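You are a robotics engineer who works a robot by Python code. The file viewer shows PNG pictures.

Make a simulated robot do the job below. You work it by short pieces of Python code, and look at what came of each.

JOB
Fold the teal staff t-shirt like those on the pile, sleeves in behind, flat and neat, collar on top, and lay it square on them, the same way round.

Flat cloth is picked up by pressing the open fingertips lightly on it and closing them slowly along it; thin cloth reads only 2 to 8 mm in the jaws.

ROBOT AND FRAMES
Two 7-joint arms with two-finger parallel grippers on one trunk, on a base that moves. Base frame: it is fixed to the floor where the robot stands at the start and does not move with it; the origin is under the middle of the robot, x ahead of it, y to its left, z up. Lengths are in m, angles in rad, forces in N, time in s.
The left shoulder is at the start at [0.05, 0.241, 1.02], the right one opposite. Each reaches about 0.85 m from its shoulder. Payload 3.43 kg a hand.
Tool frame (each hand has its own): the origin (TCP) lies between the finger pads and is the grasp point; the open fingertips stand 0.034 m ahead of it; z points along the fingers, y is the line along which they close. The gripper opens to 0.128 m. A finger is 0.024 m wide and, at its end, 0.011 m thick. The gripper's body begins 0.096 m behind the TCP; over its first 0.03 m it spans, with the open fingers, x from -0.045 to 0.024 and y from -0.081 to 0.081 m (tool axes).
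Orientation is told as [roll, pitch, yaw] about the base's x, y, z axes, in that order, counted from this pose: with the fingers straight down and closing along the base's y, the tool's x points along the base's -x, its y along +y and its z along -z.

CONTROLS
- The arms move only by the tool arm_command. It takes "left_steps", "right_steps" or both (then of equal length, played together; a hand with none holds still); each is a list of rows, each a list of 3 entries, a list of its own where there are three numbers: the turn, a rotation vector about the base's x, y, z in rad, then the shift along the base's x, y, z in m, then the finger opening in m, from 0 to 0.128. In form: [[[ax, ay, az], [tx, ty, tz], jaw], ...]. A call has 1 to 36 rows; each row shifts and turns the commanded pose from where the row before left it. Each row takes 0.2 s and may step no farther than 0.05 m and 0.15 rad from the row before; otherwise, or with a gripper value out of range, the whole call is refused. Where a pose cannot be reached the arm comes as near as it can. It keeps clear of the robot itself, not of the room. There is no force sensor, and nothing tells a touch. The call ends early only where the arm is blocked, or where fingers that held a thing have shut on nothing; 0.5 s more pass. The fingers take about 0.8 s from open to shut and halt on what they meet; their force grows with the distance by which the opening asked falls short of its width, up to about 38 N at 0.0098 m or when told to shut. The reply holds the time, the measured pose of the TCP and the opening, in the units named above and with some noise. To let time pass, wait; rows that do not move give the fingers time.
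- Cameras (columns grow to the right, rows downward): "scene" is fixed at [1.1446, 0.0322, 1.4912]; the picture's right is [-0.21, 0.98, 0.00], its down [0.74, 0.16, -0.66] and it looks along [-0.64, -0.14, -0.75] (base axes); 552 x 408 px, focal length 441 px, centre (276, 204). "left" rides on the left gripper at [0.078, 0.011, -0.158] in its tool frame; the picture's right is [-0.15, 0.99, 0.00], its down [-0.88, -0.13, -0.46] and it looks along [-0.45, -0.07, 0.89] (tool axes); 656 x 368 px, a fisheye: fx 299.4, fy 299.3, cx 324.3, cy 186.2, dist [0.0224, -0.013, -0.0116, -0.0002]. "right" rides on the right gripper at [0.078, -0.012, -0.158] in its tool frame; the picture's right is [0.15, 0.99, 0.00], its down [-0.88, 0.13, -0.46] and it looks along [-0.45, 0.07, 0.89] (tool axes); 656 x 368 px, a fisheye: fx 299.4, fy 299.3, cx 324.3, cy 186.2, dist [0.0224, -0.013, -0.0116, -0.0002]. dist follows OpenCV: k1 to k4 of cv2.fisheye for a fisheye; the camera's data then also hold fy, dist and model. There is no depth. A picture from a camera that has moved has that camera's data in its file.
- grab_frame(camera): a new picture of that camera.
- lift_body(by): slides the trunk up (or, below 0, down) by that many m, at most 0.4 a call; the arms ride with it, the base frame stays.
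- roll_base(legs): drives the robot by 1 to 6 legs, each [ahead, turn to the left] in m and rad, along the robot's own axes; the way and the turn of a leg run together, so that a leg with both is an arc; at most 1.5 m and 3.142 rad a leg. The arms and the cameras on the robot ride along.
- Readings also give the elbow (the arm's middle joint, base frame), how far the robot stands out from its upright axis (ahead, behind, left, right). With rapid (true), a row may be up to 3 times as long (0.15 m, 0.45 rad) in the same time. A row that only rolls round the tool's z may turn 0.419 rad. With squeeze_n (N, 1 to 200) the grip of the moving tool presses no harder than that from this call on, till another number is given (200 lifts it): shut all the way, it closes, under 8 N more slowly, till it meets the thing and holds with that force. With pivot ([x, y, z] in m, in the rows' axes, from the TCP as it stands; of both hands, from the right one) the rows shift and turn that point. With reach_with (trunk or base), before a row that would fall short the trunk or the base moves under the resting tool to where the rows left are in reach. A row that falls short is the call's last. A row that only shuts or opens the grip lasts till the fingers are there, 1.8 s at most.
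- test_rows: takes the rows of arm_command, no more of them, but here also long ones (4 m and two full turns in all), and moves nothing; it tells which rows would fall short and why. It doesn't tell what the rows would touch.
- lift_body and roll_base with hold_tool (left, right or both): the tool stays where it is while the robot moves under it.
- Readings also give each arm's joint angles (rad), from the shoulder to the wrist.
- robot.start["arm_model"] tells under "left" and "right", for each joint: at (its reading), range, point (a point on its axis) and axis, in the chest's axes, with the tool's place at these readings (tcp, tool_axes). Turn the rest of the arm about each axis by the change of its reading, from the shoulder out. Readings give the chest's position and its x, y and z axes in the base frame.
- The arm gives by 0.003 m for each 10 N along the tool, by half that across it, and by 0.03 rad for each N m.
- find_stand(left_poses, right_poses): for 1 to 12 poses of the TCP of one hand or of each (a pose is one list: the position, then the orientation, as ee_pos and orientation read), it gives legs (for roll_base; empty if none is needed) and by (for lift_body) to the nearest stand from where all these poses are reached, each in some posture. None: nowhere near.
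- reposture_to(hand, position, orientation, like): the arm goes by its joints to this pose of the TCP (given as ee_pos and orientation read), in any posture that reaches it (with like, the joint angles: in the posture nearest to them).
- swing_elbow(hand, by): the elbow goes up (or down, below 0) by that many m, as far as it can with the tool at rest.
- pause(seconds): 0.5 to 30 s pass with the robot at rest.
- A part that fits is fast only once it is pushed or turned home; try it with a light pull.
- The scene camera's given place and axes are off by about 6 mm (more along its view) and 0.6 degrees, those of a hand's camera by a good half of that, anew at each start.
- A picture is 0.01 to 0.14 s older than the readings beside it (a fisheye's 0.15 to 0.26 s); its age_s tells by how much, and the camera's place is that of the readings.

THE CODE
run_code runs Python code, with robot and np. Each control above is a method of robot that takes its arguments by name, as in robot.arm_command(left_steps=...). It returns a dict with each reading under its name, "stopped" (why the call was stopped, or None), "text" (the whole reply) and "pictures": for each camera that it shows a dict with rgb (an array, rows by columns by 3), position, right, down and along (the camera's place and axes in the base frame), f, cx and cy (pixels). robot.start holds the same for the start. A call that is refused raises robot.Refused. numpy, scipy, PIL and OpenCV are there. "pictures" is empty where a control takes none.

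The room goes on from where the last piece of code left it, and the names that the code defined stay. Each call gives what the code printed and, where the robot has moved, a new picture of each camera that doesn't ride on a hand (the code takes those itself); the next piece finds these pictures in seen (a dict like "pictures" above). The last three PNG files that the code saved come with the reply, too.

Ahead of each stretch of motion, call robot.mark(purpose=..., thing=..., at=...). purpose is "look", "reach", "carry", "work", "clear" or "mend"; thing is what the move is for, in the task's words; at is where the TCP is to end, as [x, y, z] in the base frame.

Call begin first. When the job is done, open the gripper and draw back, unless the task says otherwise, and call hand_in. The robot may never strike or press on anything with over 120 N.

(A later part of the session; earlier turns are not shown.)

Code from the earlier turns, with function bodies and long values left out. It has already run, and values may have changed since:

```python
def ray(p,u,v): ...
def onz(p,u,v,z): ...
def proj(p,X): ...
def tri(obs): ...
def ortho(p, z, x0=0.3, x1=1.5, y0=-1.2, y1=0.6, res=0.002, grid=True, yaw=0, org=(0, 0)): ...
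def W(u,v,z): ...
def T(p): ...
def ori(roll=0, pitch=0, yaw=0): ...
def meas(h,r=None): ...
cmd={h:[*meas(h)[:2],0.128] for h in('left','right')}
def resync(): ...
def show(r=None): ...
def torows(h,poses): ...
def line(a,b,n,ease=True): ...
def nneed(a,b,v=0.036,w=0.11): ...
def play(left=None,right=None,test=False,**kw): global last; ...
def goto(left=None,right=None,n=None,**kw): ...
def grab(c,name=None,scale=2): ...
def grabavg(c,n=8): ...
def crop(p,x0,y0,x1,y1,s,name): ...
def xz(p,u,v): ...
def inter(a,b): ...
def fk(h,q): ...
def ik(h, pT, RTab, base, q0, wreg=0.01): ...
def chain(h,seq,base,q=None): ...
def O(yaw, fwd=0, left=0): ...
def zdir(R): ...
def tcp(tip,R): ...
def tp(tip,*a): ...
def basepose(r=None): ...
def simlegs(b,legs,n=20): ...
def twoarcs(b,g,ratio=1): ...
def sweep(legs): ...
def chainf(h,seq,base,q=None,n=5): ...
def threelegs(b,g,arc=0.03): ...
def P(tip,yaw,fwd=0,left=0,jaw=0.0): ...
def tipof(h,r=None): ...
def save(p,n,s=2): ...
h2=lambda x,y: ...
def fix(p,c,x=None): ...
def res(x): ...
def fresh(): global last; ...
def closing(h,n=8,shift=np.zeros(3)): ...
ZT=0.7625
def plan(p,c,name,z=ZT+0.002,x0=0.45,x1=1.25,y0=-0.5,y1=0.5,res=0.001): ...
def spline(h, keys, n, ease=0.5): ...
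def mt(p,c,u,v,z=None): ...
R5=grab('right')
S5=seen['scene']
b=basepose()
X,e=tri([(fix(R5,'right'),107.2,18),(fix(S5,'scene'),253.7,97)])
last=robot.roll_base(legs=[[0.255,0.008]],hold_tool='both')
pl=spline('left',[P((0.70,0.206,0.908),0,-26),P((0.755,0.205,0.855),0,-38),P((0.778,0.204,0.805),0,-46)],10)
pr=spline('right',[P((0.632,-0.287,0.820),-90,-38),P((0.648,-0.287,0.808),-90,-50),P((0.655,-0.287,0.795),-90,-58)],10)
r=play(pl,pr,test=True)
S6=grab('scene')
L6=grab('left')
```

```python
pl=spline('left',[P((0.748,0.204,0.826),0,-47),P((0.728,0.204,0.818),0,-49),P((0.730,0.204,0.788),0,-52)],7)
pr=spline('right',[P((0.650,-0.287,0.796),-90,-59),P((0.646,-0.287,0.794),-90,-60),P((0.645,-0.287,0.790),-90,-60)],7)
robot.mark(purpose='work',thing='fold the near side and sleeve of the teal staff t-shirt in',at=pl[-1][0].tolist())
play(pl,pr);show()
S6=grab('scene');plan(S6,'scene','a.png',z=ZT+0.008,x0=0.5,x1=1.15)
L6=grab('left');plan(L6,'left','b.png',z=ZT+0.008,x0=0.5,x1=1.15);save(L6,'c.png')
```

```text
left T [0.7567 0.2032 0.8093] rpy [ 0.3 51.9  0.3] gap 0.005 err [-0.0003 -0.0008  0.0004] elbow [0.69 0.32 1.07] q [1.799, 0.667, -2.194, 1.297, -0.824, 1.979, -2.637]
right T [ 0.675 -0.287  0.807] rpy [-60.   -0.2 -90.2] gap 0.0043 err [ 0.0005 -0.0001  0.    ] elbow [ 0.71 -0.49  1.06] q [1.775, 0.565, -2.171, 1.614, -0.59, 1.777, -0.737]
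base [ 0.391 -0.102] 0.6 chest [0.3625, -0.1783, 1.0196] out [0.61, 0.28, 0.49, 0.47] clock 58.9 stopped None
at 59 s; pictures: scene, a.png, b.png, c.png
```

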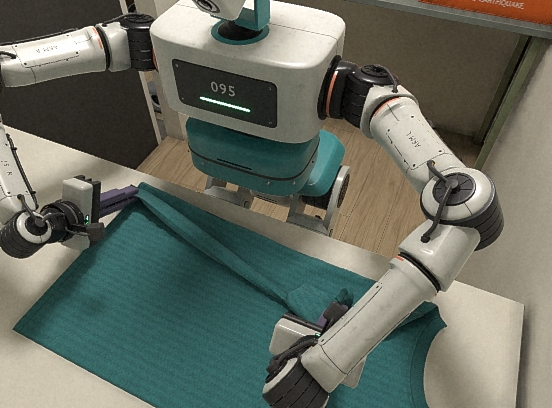

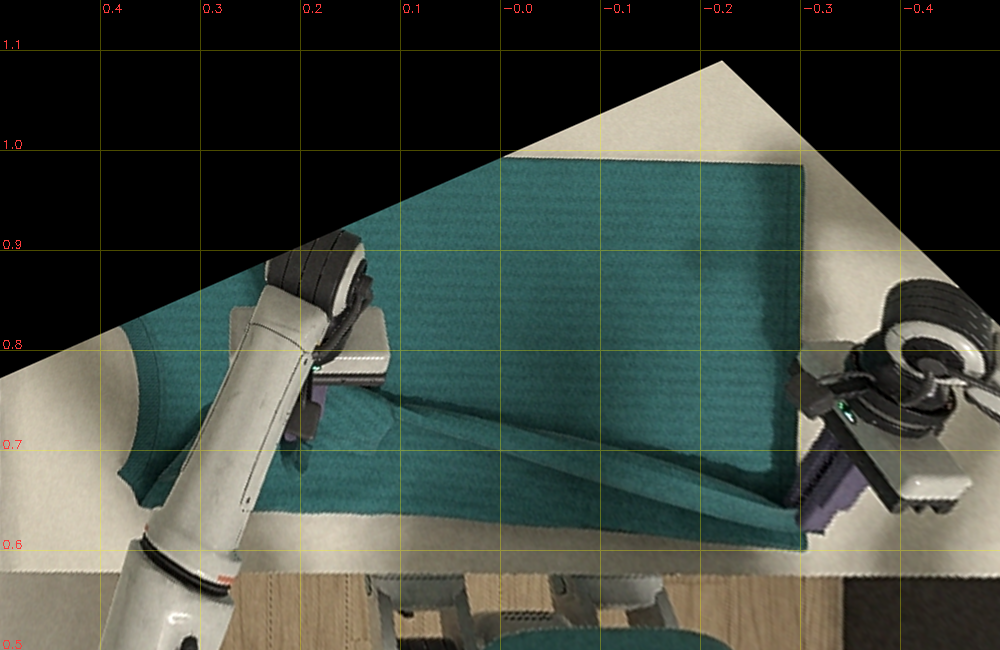

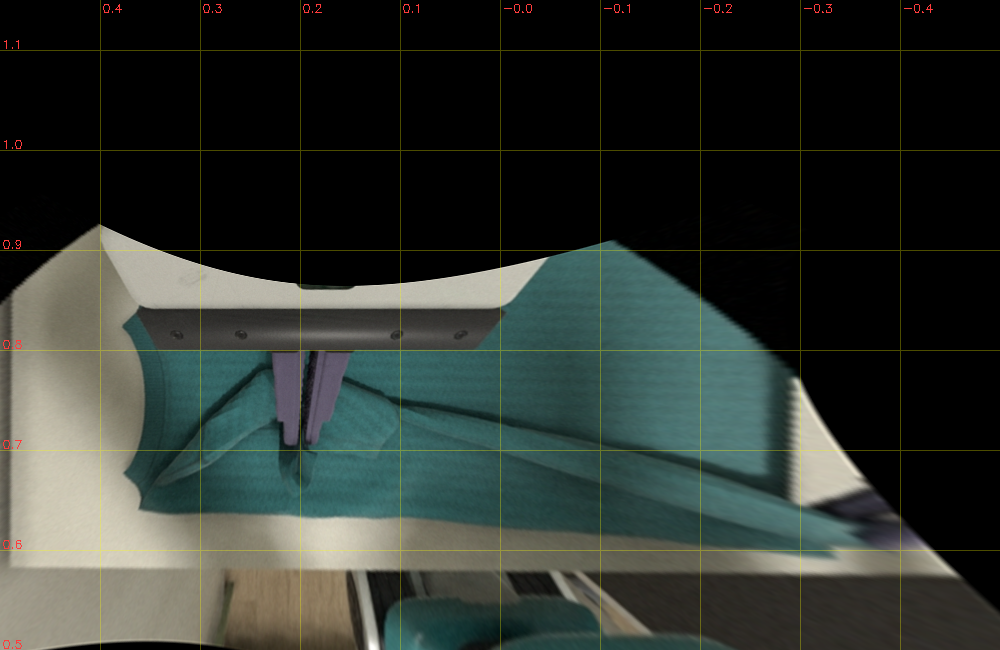

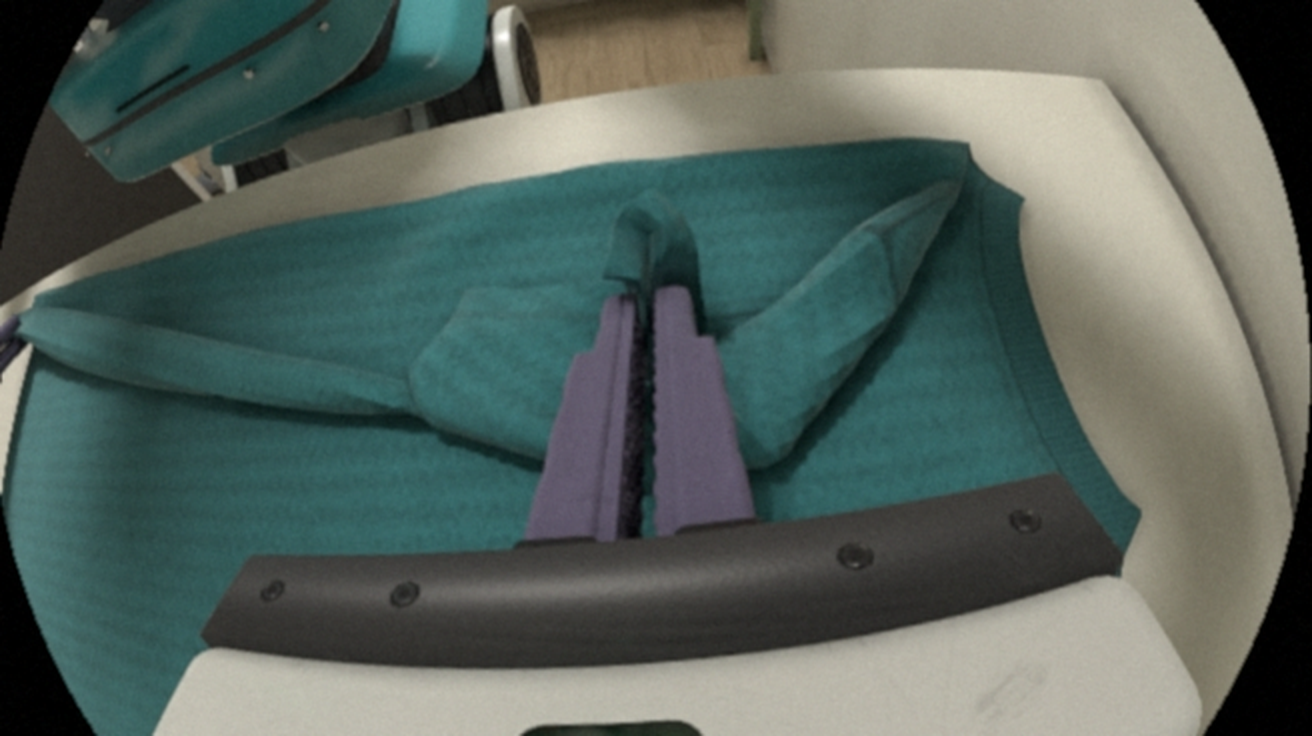

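```python
pl=spline('left',[P((0.715,0.205,ZT+0.085),0,-36),P((0.665,0.206,ZT+0.145),0,-22),P((0.612,0.207,ZT+0.170),0,-12),P((0.585,0.207,ZT+0.160),0,-10)],10)
pr=spline('right',[P((0.635,-0.287,ZT+0.036),-90,-55),P((0.62,-0.287,ZT+0.048),-90,-48),P((0.603,-0.287,ZT+0.056),-90,-42),P((0.592,-0.287,ZT+0.055),-90,-40)],10)
r=play(pl,pr,test=True)
robot.mark(purpose='mend',thing='near fold of the teal staff t-shirt',at=pl[-1][0].tolist())
if 'every row' in r['text']: play(pl,pr);show()
S6=grab('scene');save(S6,'a.png')
L6=grab('left');plan(L6,'left','b.png',z=ZT+0.008,x0=0.5,x1=1.15);save(L6,'c.png')
```

```text
every row is in reach
left T [0.5913 0.2065 0.9562] rpy [ 0.2 10.1 -0.1] gap 0.0053 err [ 0.0002 -0.0006  0.0002] elbow [0.48 0.44 1.08] q [2.594, 1.393, -1.892, 2.377, -0.768, 1.991, -2.021]
right T [ 0.6144 -0.2869  0.8442] rpy [-40.2  -0.  -90.1] gap 0.0043 err [ 0.0006 -0.      0.0007] elbow [ 0.65 -0.55  1.12] q [2.075, 0.778, -2.135, 2.136, -0.71, 1.518, -0.48]
base [ 0.391 -0.102] 0.6 chest [0.3626, -0.1783, 1.0189] out [0.43, 0.28, 0.61, 0.52] clock 61.3 stopped None
at 62 s; pictures: scene, a.png, b.png, c.png
```

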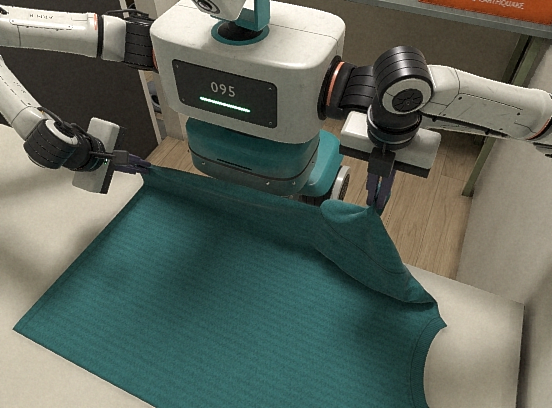

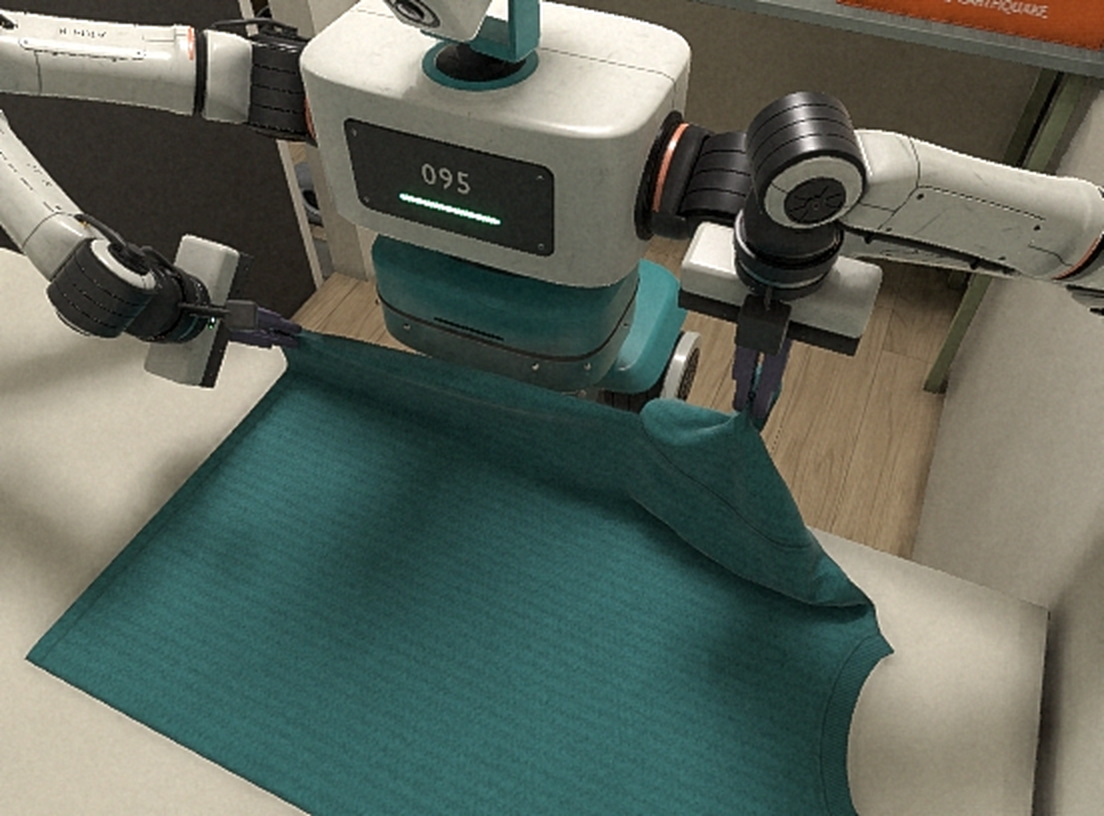

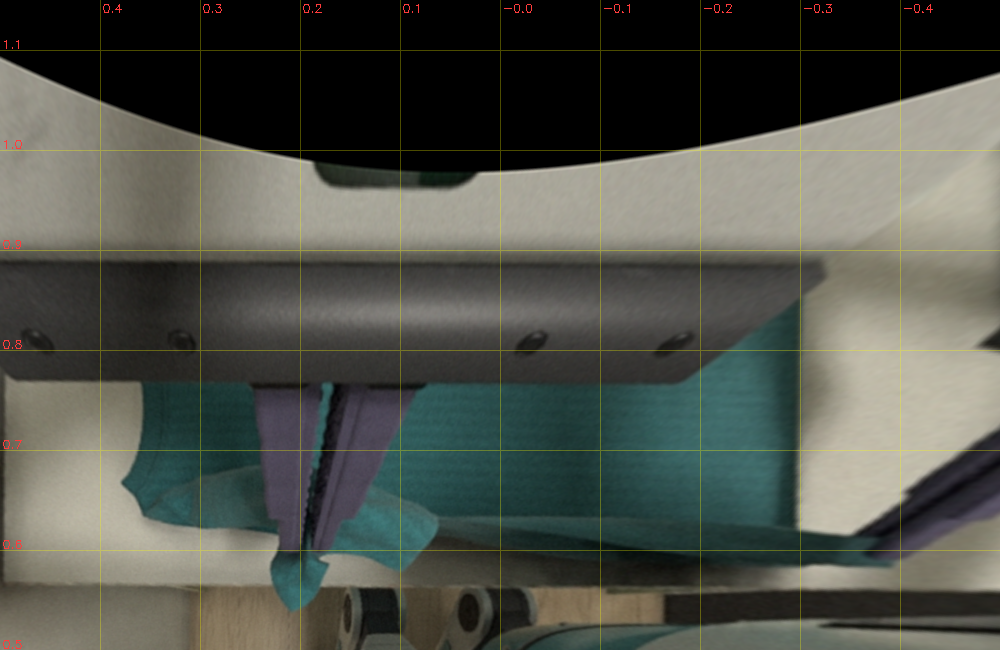

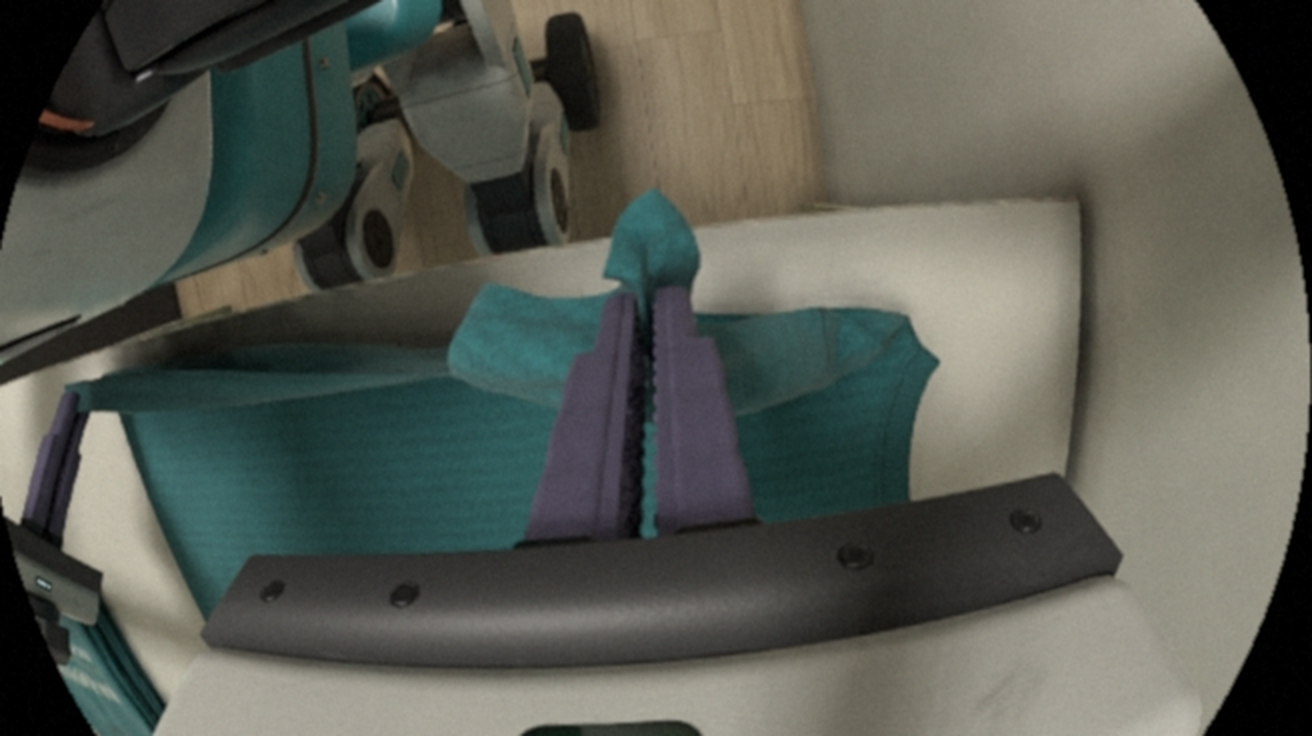

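```python
pl=spline('left',[P((0.556,0.210,ZT+0.192),0,-8)],3)
pr=spline('right',[P((0.577,-0.286,ZT+0.058),-90,-40)],3)
pl+=spline(pl[-1],[P((0.615,0.209,ZT+0.172),0,-14),P((0.668,0.208,ZT+0.124),0,-27),P((0.718,0.207,ZT+0.077),0,-40),P((0.764,0.206,ZT+0.030),0,-49)],10)
pr+=spline(pr[-1],[P((0.603,-0.287,ZT+0.060),-90,-44),P((0.620,-0.287,ZT+0.049),-90,-51),P((0.634,-0.287,ZT+0.039),-90,-57),P((0.646,-0.287,ZT+0.028),-90,-60)],10)
q=np.array(last['left_joint angles'])
for p,Rr,j in pl:
    q,e,er,el=ik('left',T(p),Rr,basepose(),q);print(round(e,3),el.round(3),q.round(2))
r=play(pl,pr,test=True)
```

```text
0.0 [0.464 0.441 1.09 ] [ 2.91  1.38 -2.17  2.38 -0.72  1.98 -2.05]
0.009 [0.463 0.439 1.098] [ 2.94  1.36 -2.13  2.39 -0.66  1.98 -2.02]
0.016 [0.463 0.438 1.102] [ 2.94  1.34 -2.08  2.39 -0.62  1.98 -1.98]
0.009 [0.465 0.436 1.106] [ 2.94  1.33 -2.15  2.35 -0.67  1.98 -2.04]
0.0 [0.471 0.435 1.109] [ 2.88  1.31 -2.18  2.29 -0.73  1.98 -2.1 ]
0.0 [0.49  0.428 1.121] [ 2.75  1.24 -2.19  2.21 -0.79  1.93 -2.17]
0.0 [0.52  0.417 1.131] [ 2.58  1.16 -2.21  2.11 -0.83  1.89 -2.25]
0.0 [0.56  0.401 1.135] [ 2.39  1.04 -2.22  1.95 -0.85  1.86 -2.34]
0.0 [0.601 0.377 1.134] [ 2.24  0.92 -2.25  1.77 -0.84  1.85 -2.45]
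0.0 [0.639 0.352 1.126] [ 2.11  0.79 -2.28  1.58 -0.81  1.87 -2.55]
0.0 [0.668 0.328 1.111] [ 2.    0.69 -2.3   1.41 -0.78  1.9  -2.64]
0.0 [0.689 0.307 1.095] [ 1.92  0.61 -2.32  1.25 -0.77  1.93 -2.72]
0.0 [0.702 0.291 1.082] [ 1.85  0.55 -2.33  1.14 -0.75  1.96 -2.77]
left hand would fall short: row 3 (row 3: joint 1, 6 at its end (1 is at the shoulder); short by 0.014 m and 0.017 rad; another posture of the arm reaches the last pose; with reach_with the robot looks for a place from which the rows are in reach)
at 62 s; pictures: scene
```

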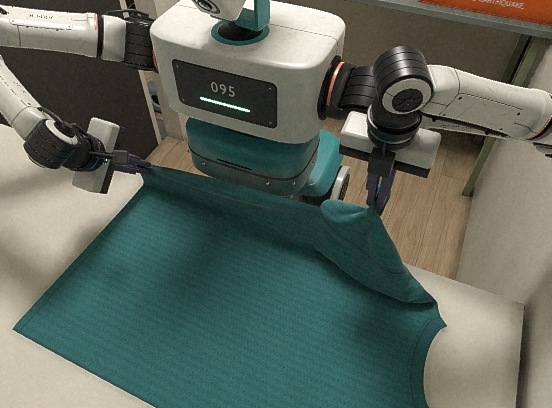

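```python
q0=np.array(last['left_joint angles'])
for u,hh,la in[(0.556,0.17,-8),(0.556,0.17,-14),(0.556,0.17,-18),(0.56,0.18,-14),(0.565,0.185,-12),(0.55,0.16,-16),(0.545,0.15,-18),(0.54,0.14,-20)]:
    p=P((u,0.21,ZT+hh),0,la);q,e,er,el=ik('left',T(p[0]),p[1],basepose(),q0);print(u,hh,la,round(e,4),round(er,3),el.round(3),q.round(2))
```

```text
0.556 0.17 -8 0.0095 0.004 [0.46  0.442 1.084] [ 2.94  1.4  -2.12  2.44 -0.67  1.98 -1.99]
0.556 0.17 -14 0.0066 0.003 [0.464 0.439 1.096] [ 2.94  1.36 -2.23  2.39 -0.66  1.98 -2.04]
0.556 0.17 -18 0.0043 0.002 [0.467 0.436 1.105] [ 2.94  1.32 -2.3   2.35 -0.66  1.98 -2.07]
0.56 0.18 -14 0.0081 0.003 [0.466 0.436 1.106] [ 2.94  1.32 -2.22  2.35 -0.65  1.98 -2.05]
0.565 0.185 -12 0.0088 0.003 [0.466 0.436 1.107] [ 2.94  1.32 -2.19  2.35 -0.65  1.98 -2.05]
0.55 0.16 -16 0.0049 0.003 [0.463 0.441 1.09 ] [ 2.94  1.38 -2.27  2.41 -0.67  1.98 -2.03]
0.545 0.15 -18 0.003 0.002 [0.463 0.442 1.084] [ 2.94  1.39 -2.31  2.42 -0.69  1.98 -2.04]
0.54 0.14 -20 0.0011 0.001 [0.462 0.443 1.077] [ 2.94  1.41 -2.36  2.44 -0.7   1.98 -2.04]
at 62 s; pictures: none, as the robot has not moved
```

```python
pl=spline('left',[P((0.546,0.210,ZT+0.152),0,-20)],3)
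pr=spline('right',[P((0.577,-0.286,ZT+0.058),-90,-40)],3)
pl+=spline(pl[-1],[P((0.608,0.209,ZT+0.168),0,-20),P((0.666,0.208,ZT+0.124),0,-29),P((0.718,0.207,ZT+0.077),0,-40),P((0.764,0.206,ZT+0.030),0,-49)],10)
pr+=spline(pr[-1],[P((0.603,-0.287,ZT+0.060),-90,-44),P((0.620,-0.287,ZT+0.049),-90,-51),P((0.634,-0.287,ZT+0.039),-90,-57),P((0.646,-0.287,ZT+0.028),-90,-60)],10)
r=play(pl,pr,test=True)
if 'every row' in r['text']:
    robot.mark(purpose='work',thing='fold the near side and sleeve of the teal staff t-shirt in',at=pl[-1][0].tolist())
    play(pl,pr);show()
    S6=grab('scene');plan(S6,'scene','a.png',z=ZT+0.008,x0=0.5,x1=1.15)
    L6=grab('left');plan(L6,'left','b.png',z=ZT+0.008,x0=0.5,x1=1.15);save(L6,'c.png')
```

```text
every row is in reach
left T [0.7896 0.2055 0.8152] rpy [ 0.  49.2  0. ] gap 0.0053 err [-0.0002 -0.0005  0.0004] elbow [0.7  0.3  1.07] q [1.805, 0.59, -2.215, 1.14, -0.822, 2.0, -2.726]
right T [ 0.6751 -0.2866  0.8083] rpy [-59.8  -0.2 -90.1] gap 0.0043 err [-0.0002  0.0005  0.0008] elbow [ 0.71 -0.49  1.07] q [1.787, 0.562, -2.18, 1.618, -0.583, 1.772, -0.742]
base [ 0.391 -0.102] 0.6 chest [0.3623, -0.1783, 1.019] out [0.63, 0.28, 0.47, 0.47] clock 64.9 stopped None
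at 65 s; pictures: scene, a.png, b.png, c.png
```

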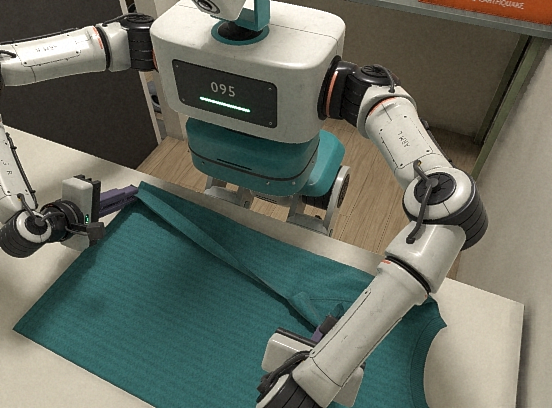

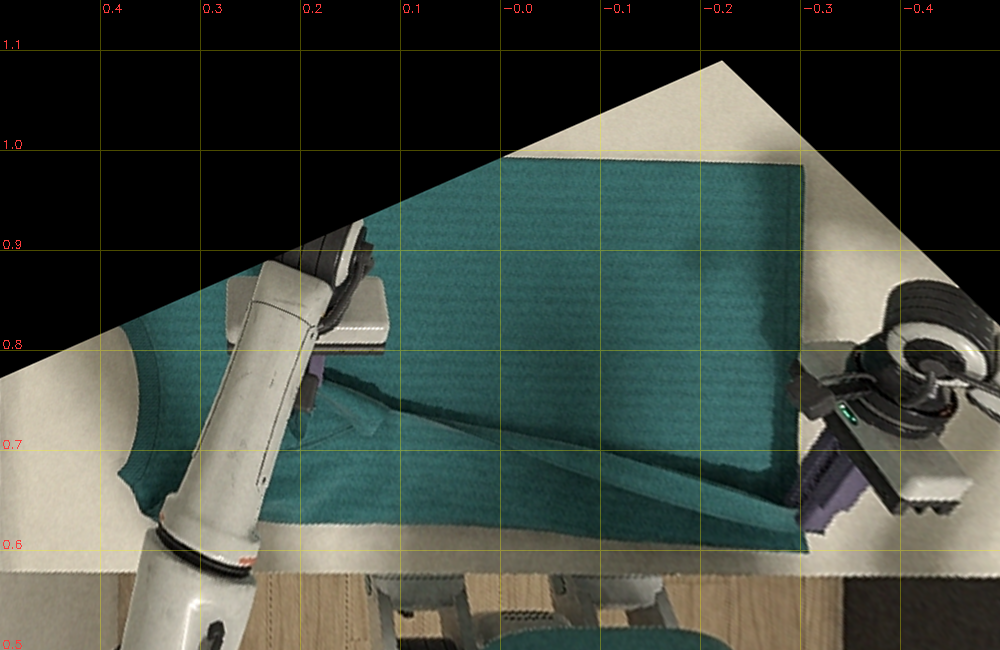

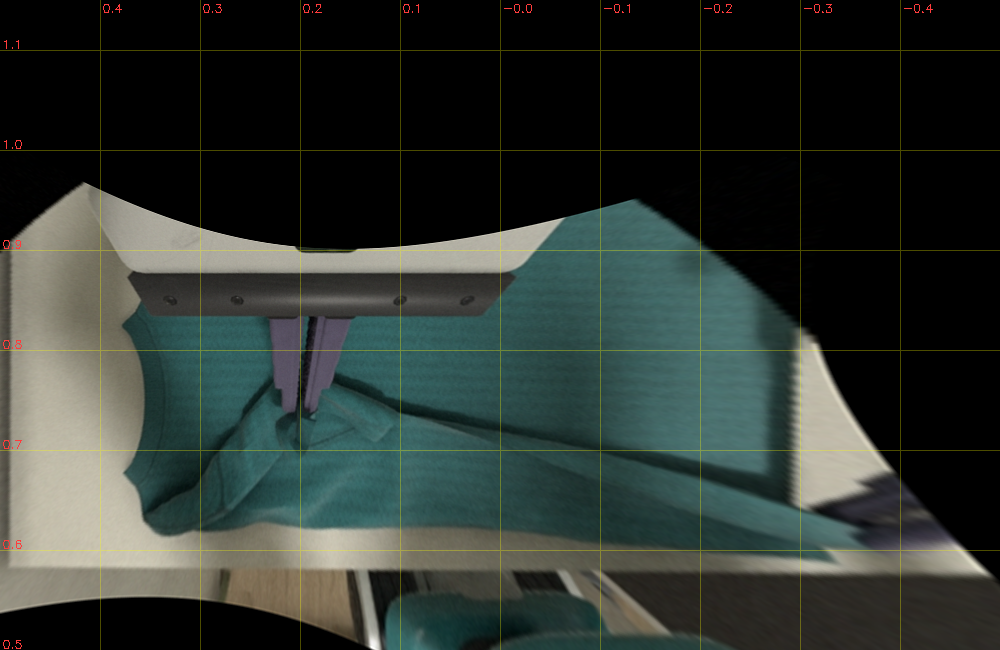

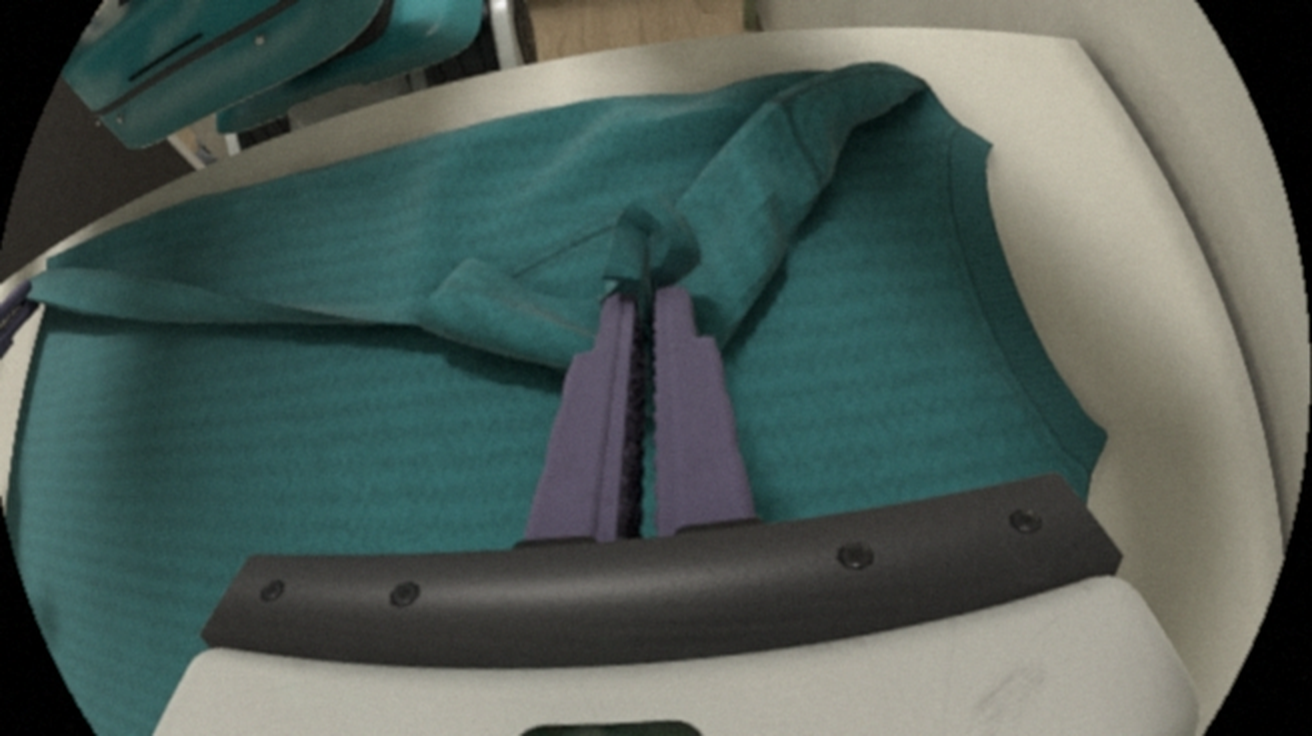

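```python
pl=[P((0.764,0.206,ZT+0.030),0,-49,0,0.025),P((0.764,0.206,ZT+0.030),0,-49,0,0.05),P((0.766,0.206,ZT+0.031),0,-49,0,0.06),P((0.770,0.206,ZT+0.033),0,-48,0,0.06)]
pr=[P((0.646,-0.287,ZT+0.029),-90,-60,0,0.02),P((0.646,-0.287,ZT+0.032),-90,-60,0,0.03),P((0.649,-0.287,ZT+0.034),-90,-60,0,0.035),P((0.655,-0.287,ZT+0.037),-90,-60,0,0.035)]
pl+=spline(pl[-1],[P((0.81,0.206,ZT+0.06),3,-37,0,0.06),P((0.86,0.206,ZT+0.10),10,-18,0,0.06),P((0.91,0.206,ZT+0.13),20,0,0,0.06)],10)
pr+=spline(pr[-1],[P((0.71,-0.287,ZT+0.065),-90,-50,0,0.04),P((0.78,-0.287,ZT+0.10),-90,-27,0,0.04),P((0.85,-0.287,ZT+0.12),-90,-5,0,0.04)],10)
r=play(pl,pr,test=True)
if 'every row' in r['text']:
    robot.mark(purpose='clear',thing='near flap of the teal staff t-shirt',at=pl[-1][0].tolist())
    play(pl,pr);show()
    S7=grab('scene');save(S7,'a.png')
    L7=grab('left');save(L7,'c.png');R7=grab('right');save(R7,'b.png')
```

```text
every row is in reach
Traceback (most recent call last):
  File "code31", line 9, in <module>
    play(pl,pr);show()
    ~~~~^^^^^^^
  File "code5", line 45, in play
    r=robot.arm_command(**{h+'_steps':torows(h,P[h][i:i+36]) for h in P},**kw)
Refused: row 10 steps farther than a row can; nothing moved
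at 65 s; pictures: scene
```

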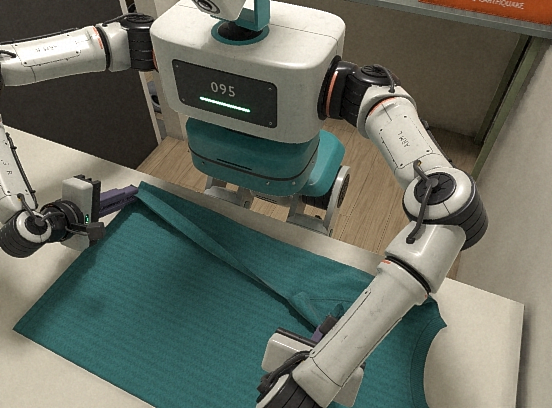

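```python
pl=pl[:4];pr=pr[:4]
pl+=spline(pl[-1],[P((0.81,0.206,ZT+0.06),3,-37,0,0.06),P((0.86,0.206,ZT+0.10),10,-18,0,0.06),P((0.91,0.206,ZT+0.13),20,0,0,0.06)],12)
pr+=spline(pr[-1],[P((0.71,-0.287,ZT+0.065),-90,-48,0,0.04),P((0.78,-0.287,ZT+0.10),-90,-27,0,0.04),P((0.85,-0.287,ZT+0.12),-90,-5,0,0.04)],12)
robot.mark(purpose='clear',thing='near flap of the teal staff t-shirt',at=pl[-1][0].tolist())
play(pl,pr);show()
S7=grab('scene');save(S7,'a.png')
L7=grab('left');save(L7,'c.png');R7=grab('right');save(R7,'b.png')
```

```text
left T [0.9102 0.2054 0.9269] rpy [ 0.1  0.1 20. ] gap 0.0595 err [ 0.0001 -0.0006  0.0004] elbow [0.64 0.33 1.16] q [2.222, 0.726, -2.154, 1.377, -1.089, 1.559, -2.29]
right T [ 0.8535 -0.2867  0.9168] rpy [ -5.2   0.  -90.1] gap 0.0403 err [0.0006 0.0002 0.0004] elbow [ 0.66 -0.5   1.17] q [2.201, 0.593, -2.053, 1.588, -0.991, 1.539, -0.724]
base [ 0.391 -0.102] 0.6 chest [0.3626, -0.1783, 1.0196] out [0.57, 0.28, 0.51, 0.47] clock 68.9 stopped None
at 69 s; pictures: scene, a.png, c.png, b.png
```

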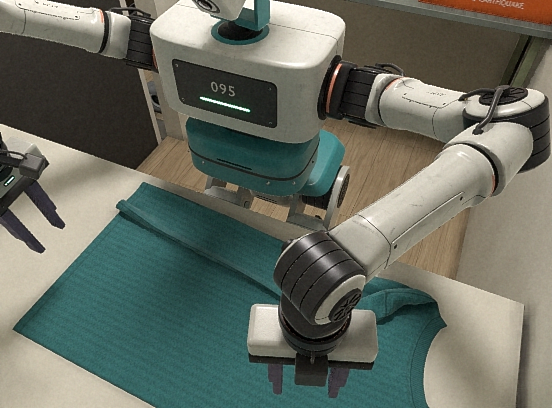

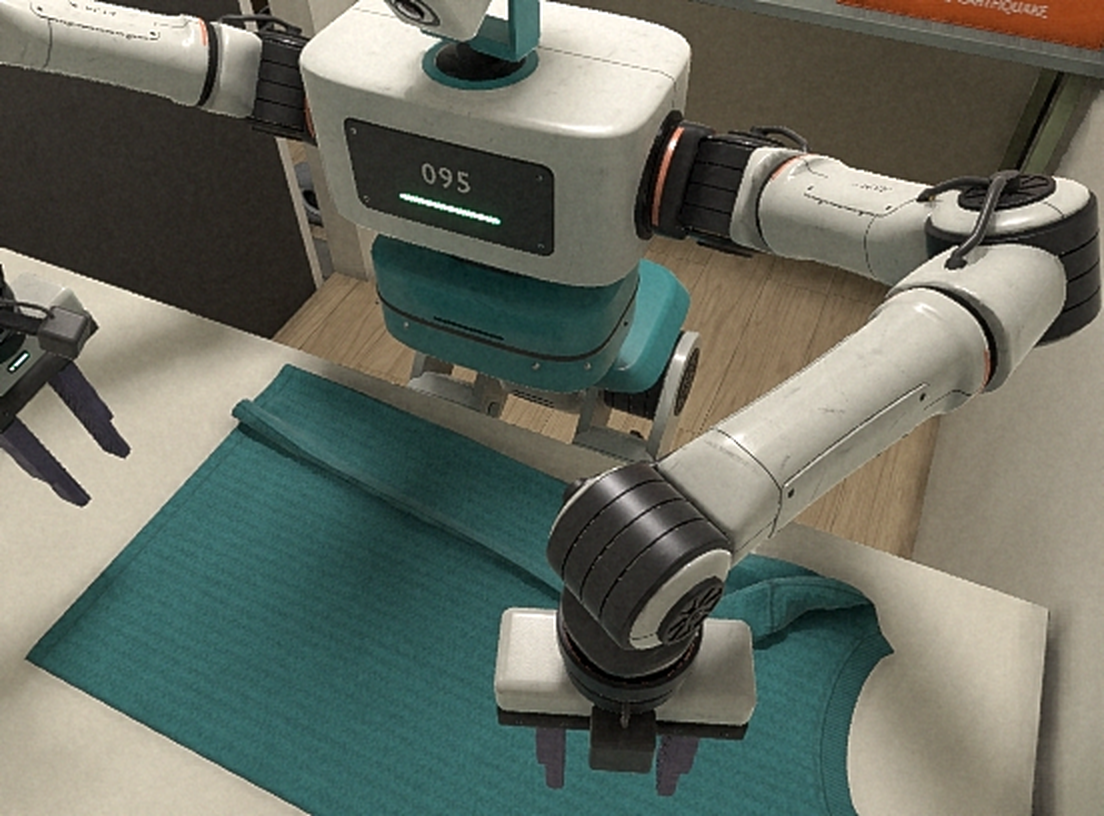

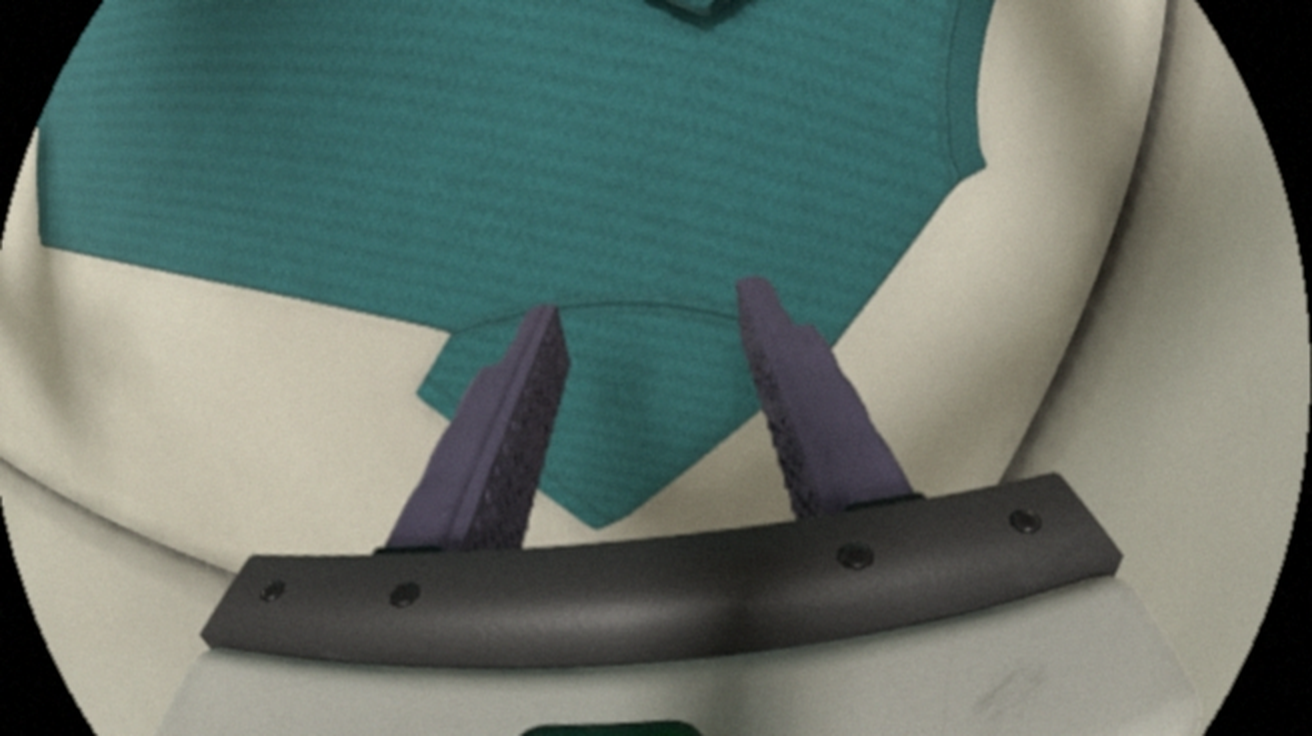

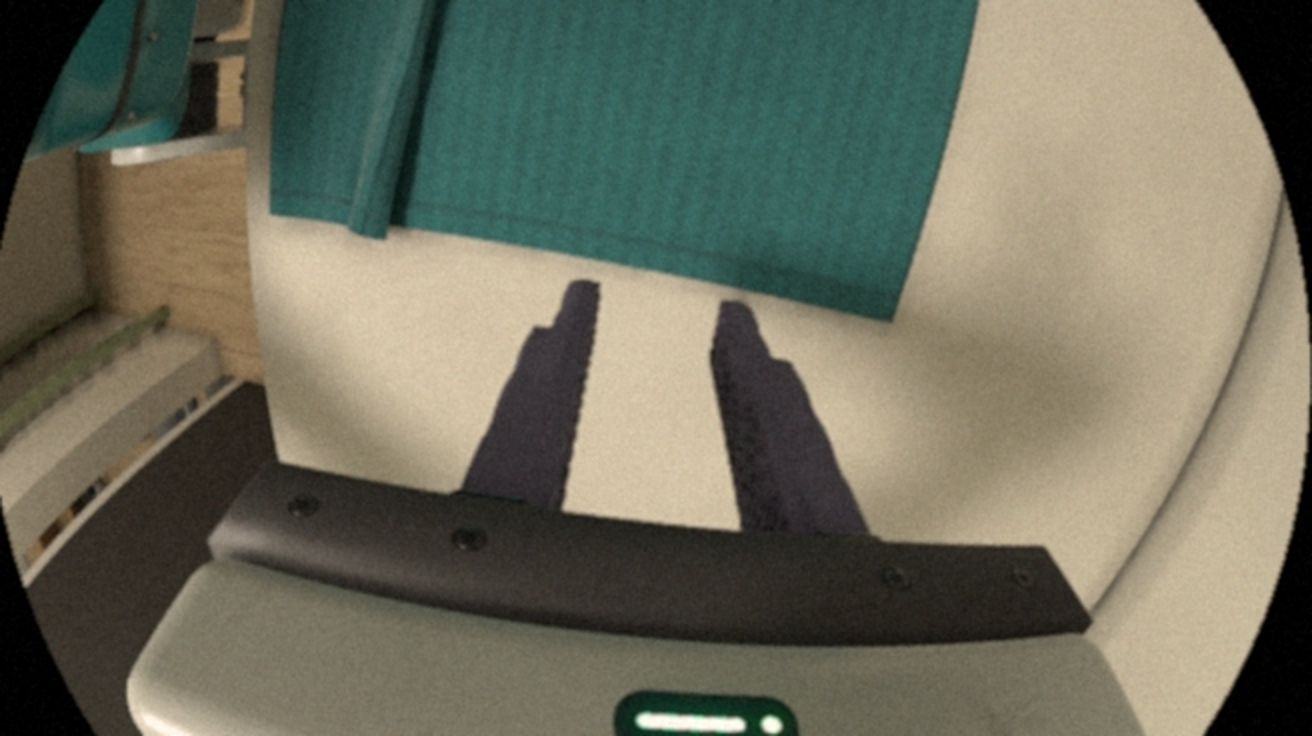

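```python
gl=P((0.67,0.19,ZT+0.10),5,0,0,0.06)
robot.mark(purpose='reach',thing='curled near sleeve of the teal staff t-shirt',at=gl[0].tolist())
goto(gl);show()
S8=grabavg('scene',2);L8=grab('left');R8=grab('right')
crop(S8,100,170,460,370,3,'a.png');save(L8,'b.png');plan(S8,'scene','c.png',z=ZT+0.008,x0=0.55,x1=0.9,y0=-0.36,y1=0.42,res=0.0006)
```

```text
left T [0.6706 0.1898 0.8963] rpy [0.1 0.2 5.1] gap 0.0595 err [ 0.0006 -0.0003 -0.0002] elbow [0.5  0.44 1.09] q [2.499, 1.316, -2.084, 2.388, -1.138, 1.688, -2.019]
right T [ 0.8533 -0.287   0.9165] rpy [ -5.3   0.  -90.1] gap 0.0403 err [ 0.0004 -0.      0.0001] elbow [ 0.66 -0.5   1.17] q [2.201, 0.593, -2.053, 1.588, -0.99, 1.539, -0.724]
base [ 0.391 -0.102] 0.6 chest [0.3626, -0.1784, 1.0196] out [0.54, 0.28, 0.6, 0.47] clock 70.9 stopped None
at 71 s; pictures: scene, a.png, b.png, c.png
```

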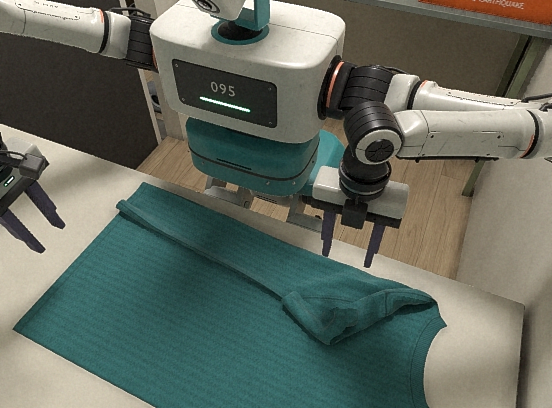

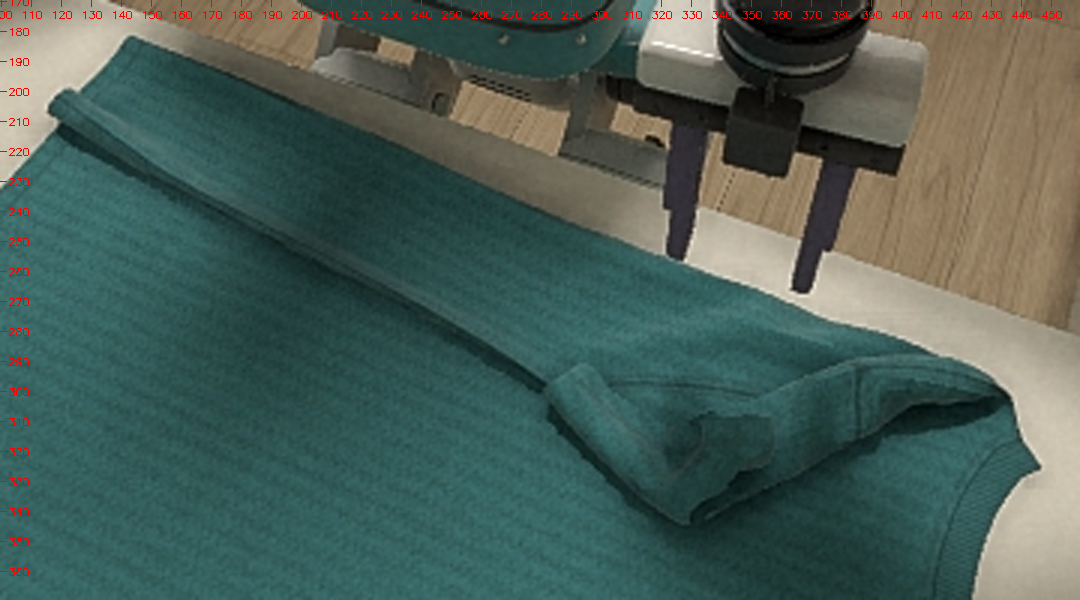

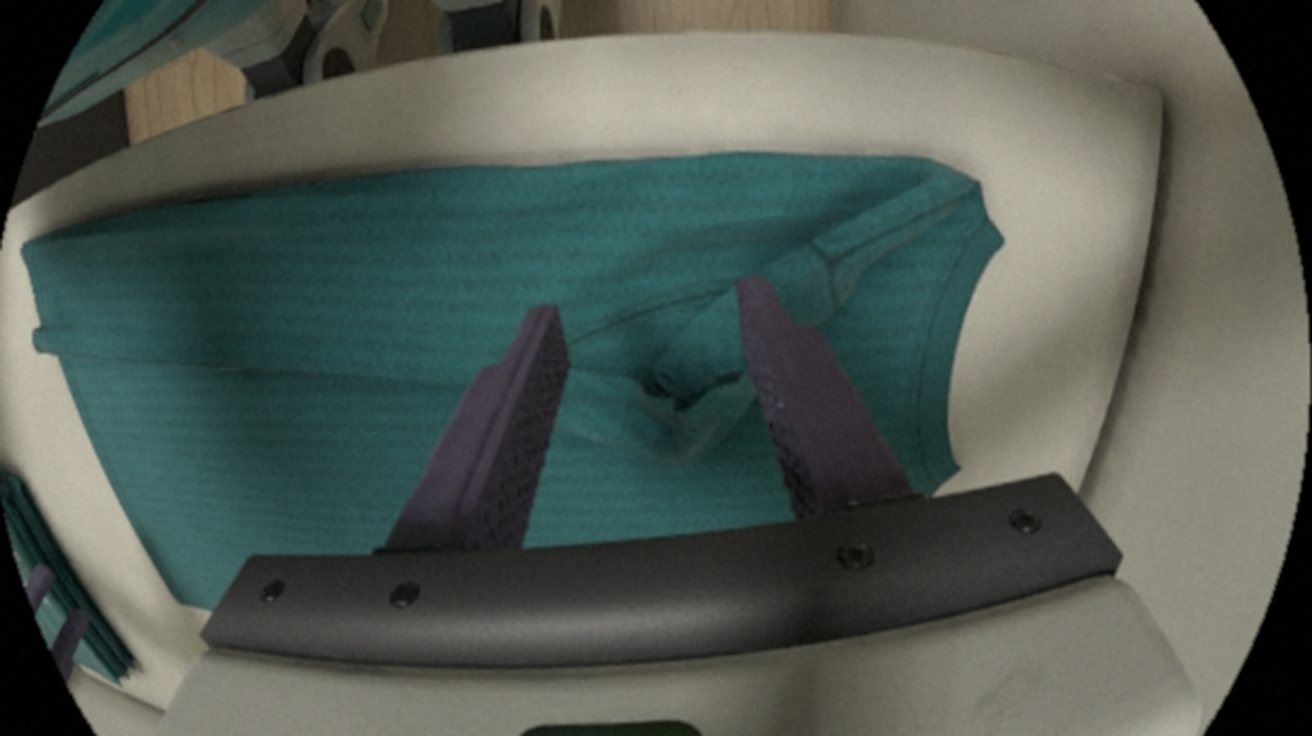

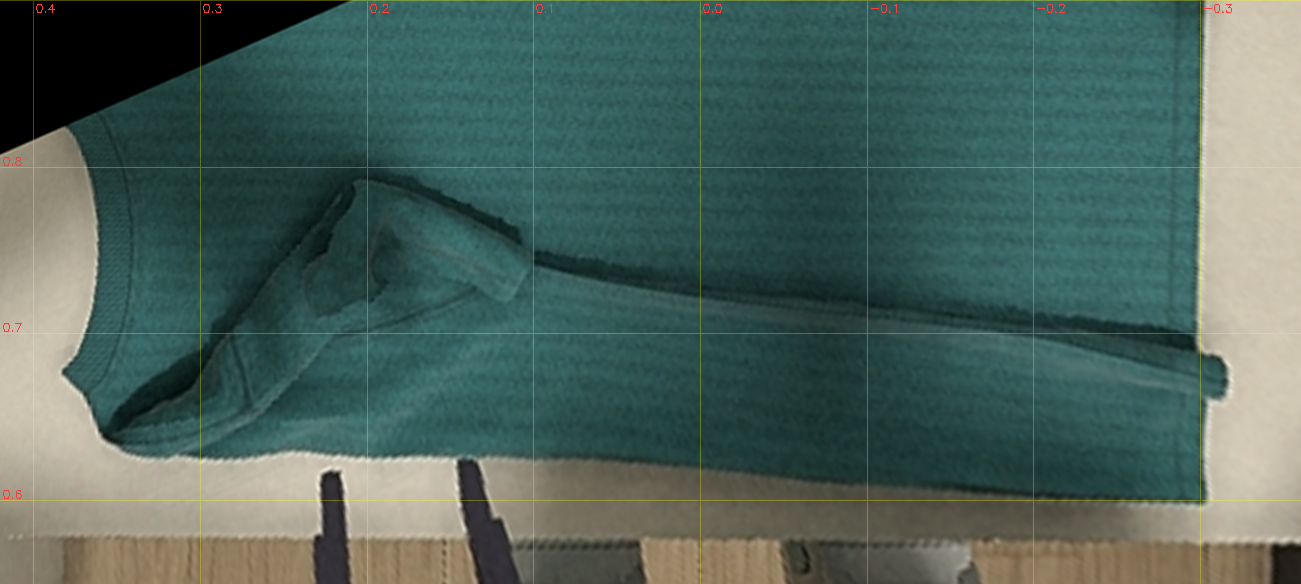

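```python
S8=grabavg('scene',4);L8=grabavg('left',4)
def enh(p,g=2.2):
    q=dict(p);q['rgb']=np.clip((p['rgb'].astype(float)-15)*g,0,255).astype(np.uint8);return q
crop(enh(S8),275,275,445,355,7,'a.png');crop(enh(L8),270,70,510,250,5,'b.png');crop(enh(S8),105,175,205,255,8,'c.png')
```

```text
at 71 s; pictures: a.png, b.png, c.png
```

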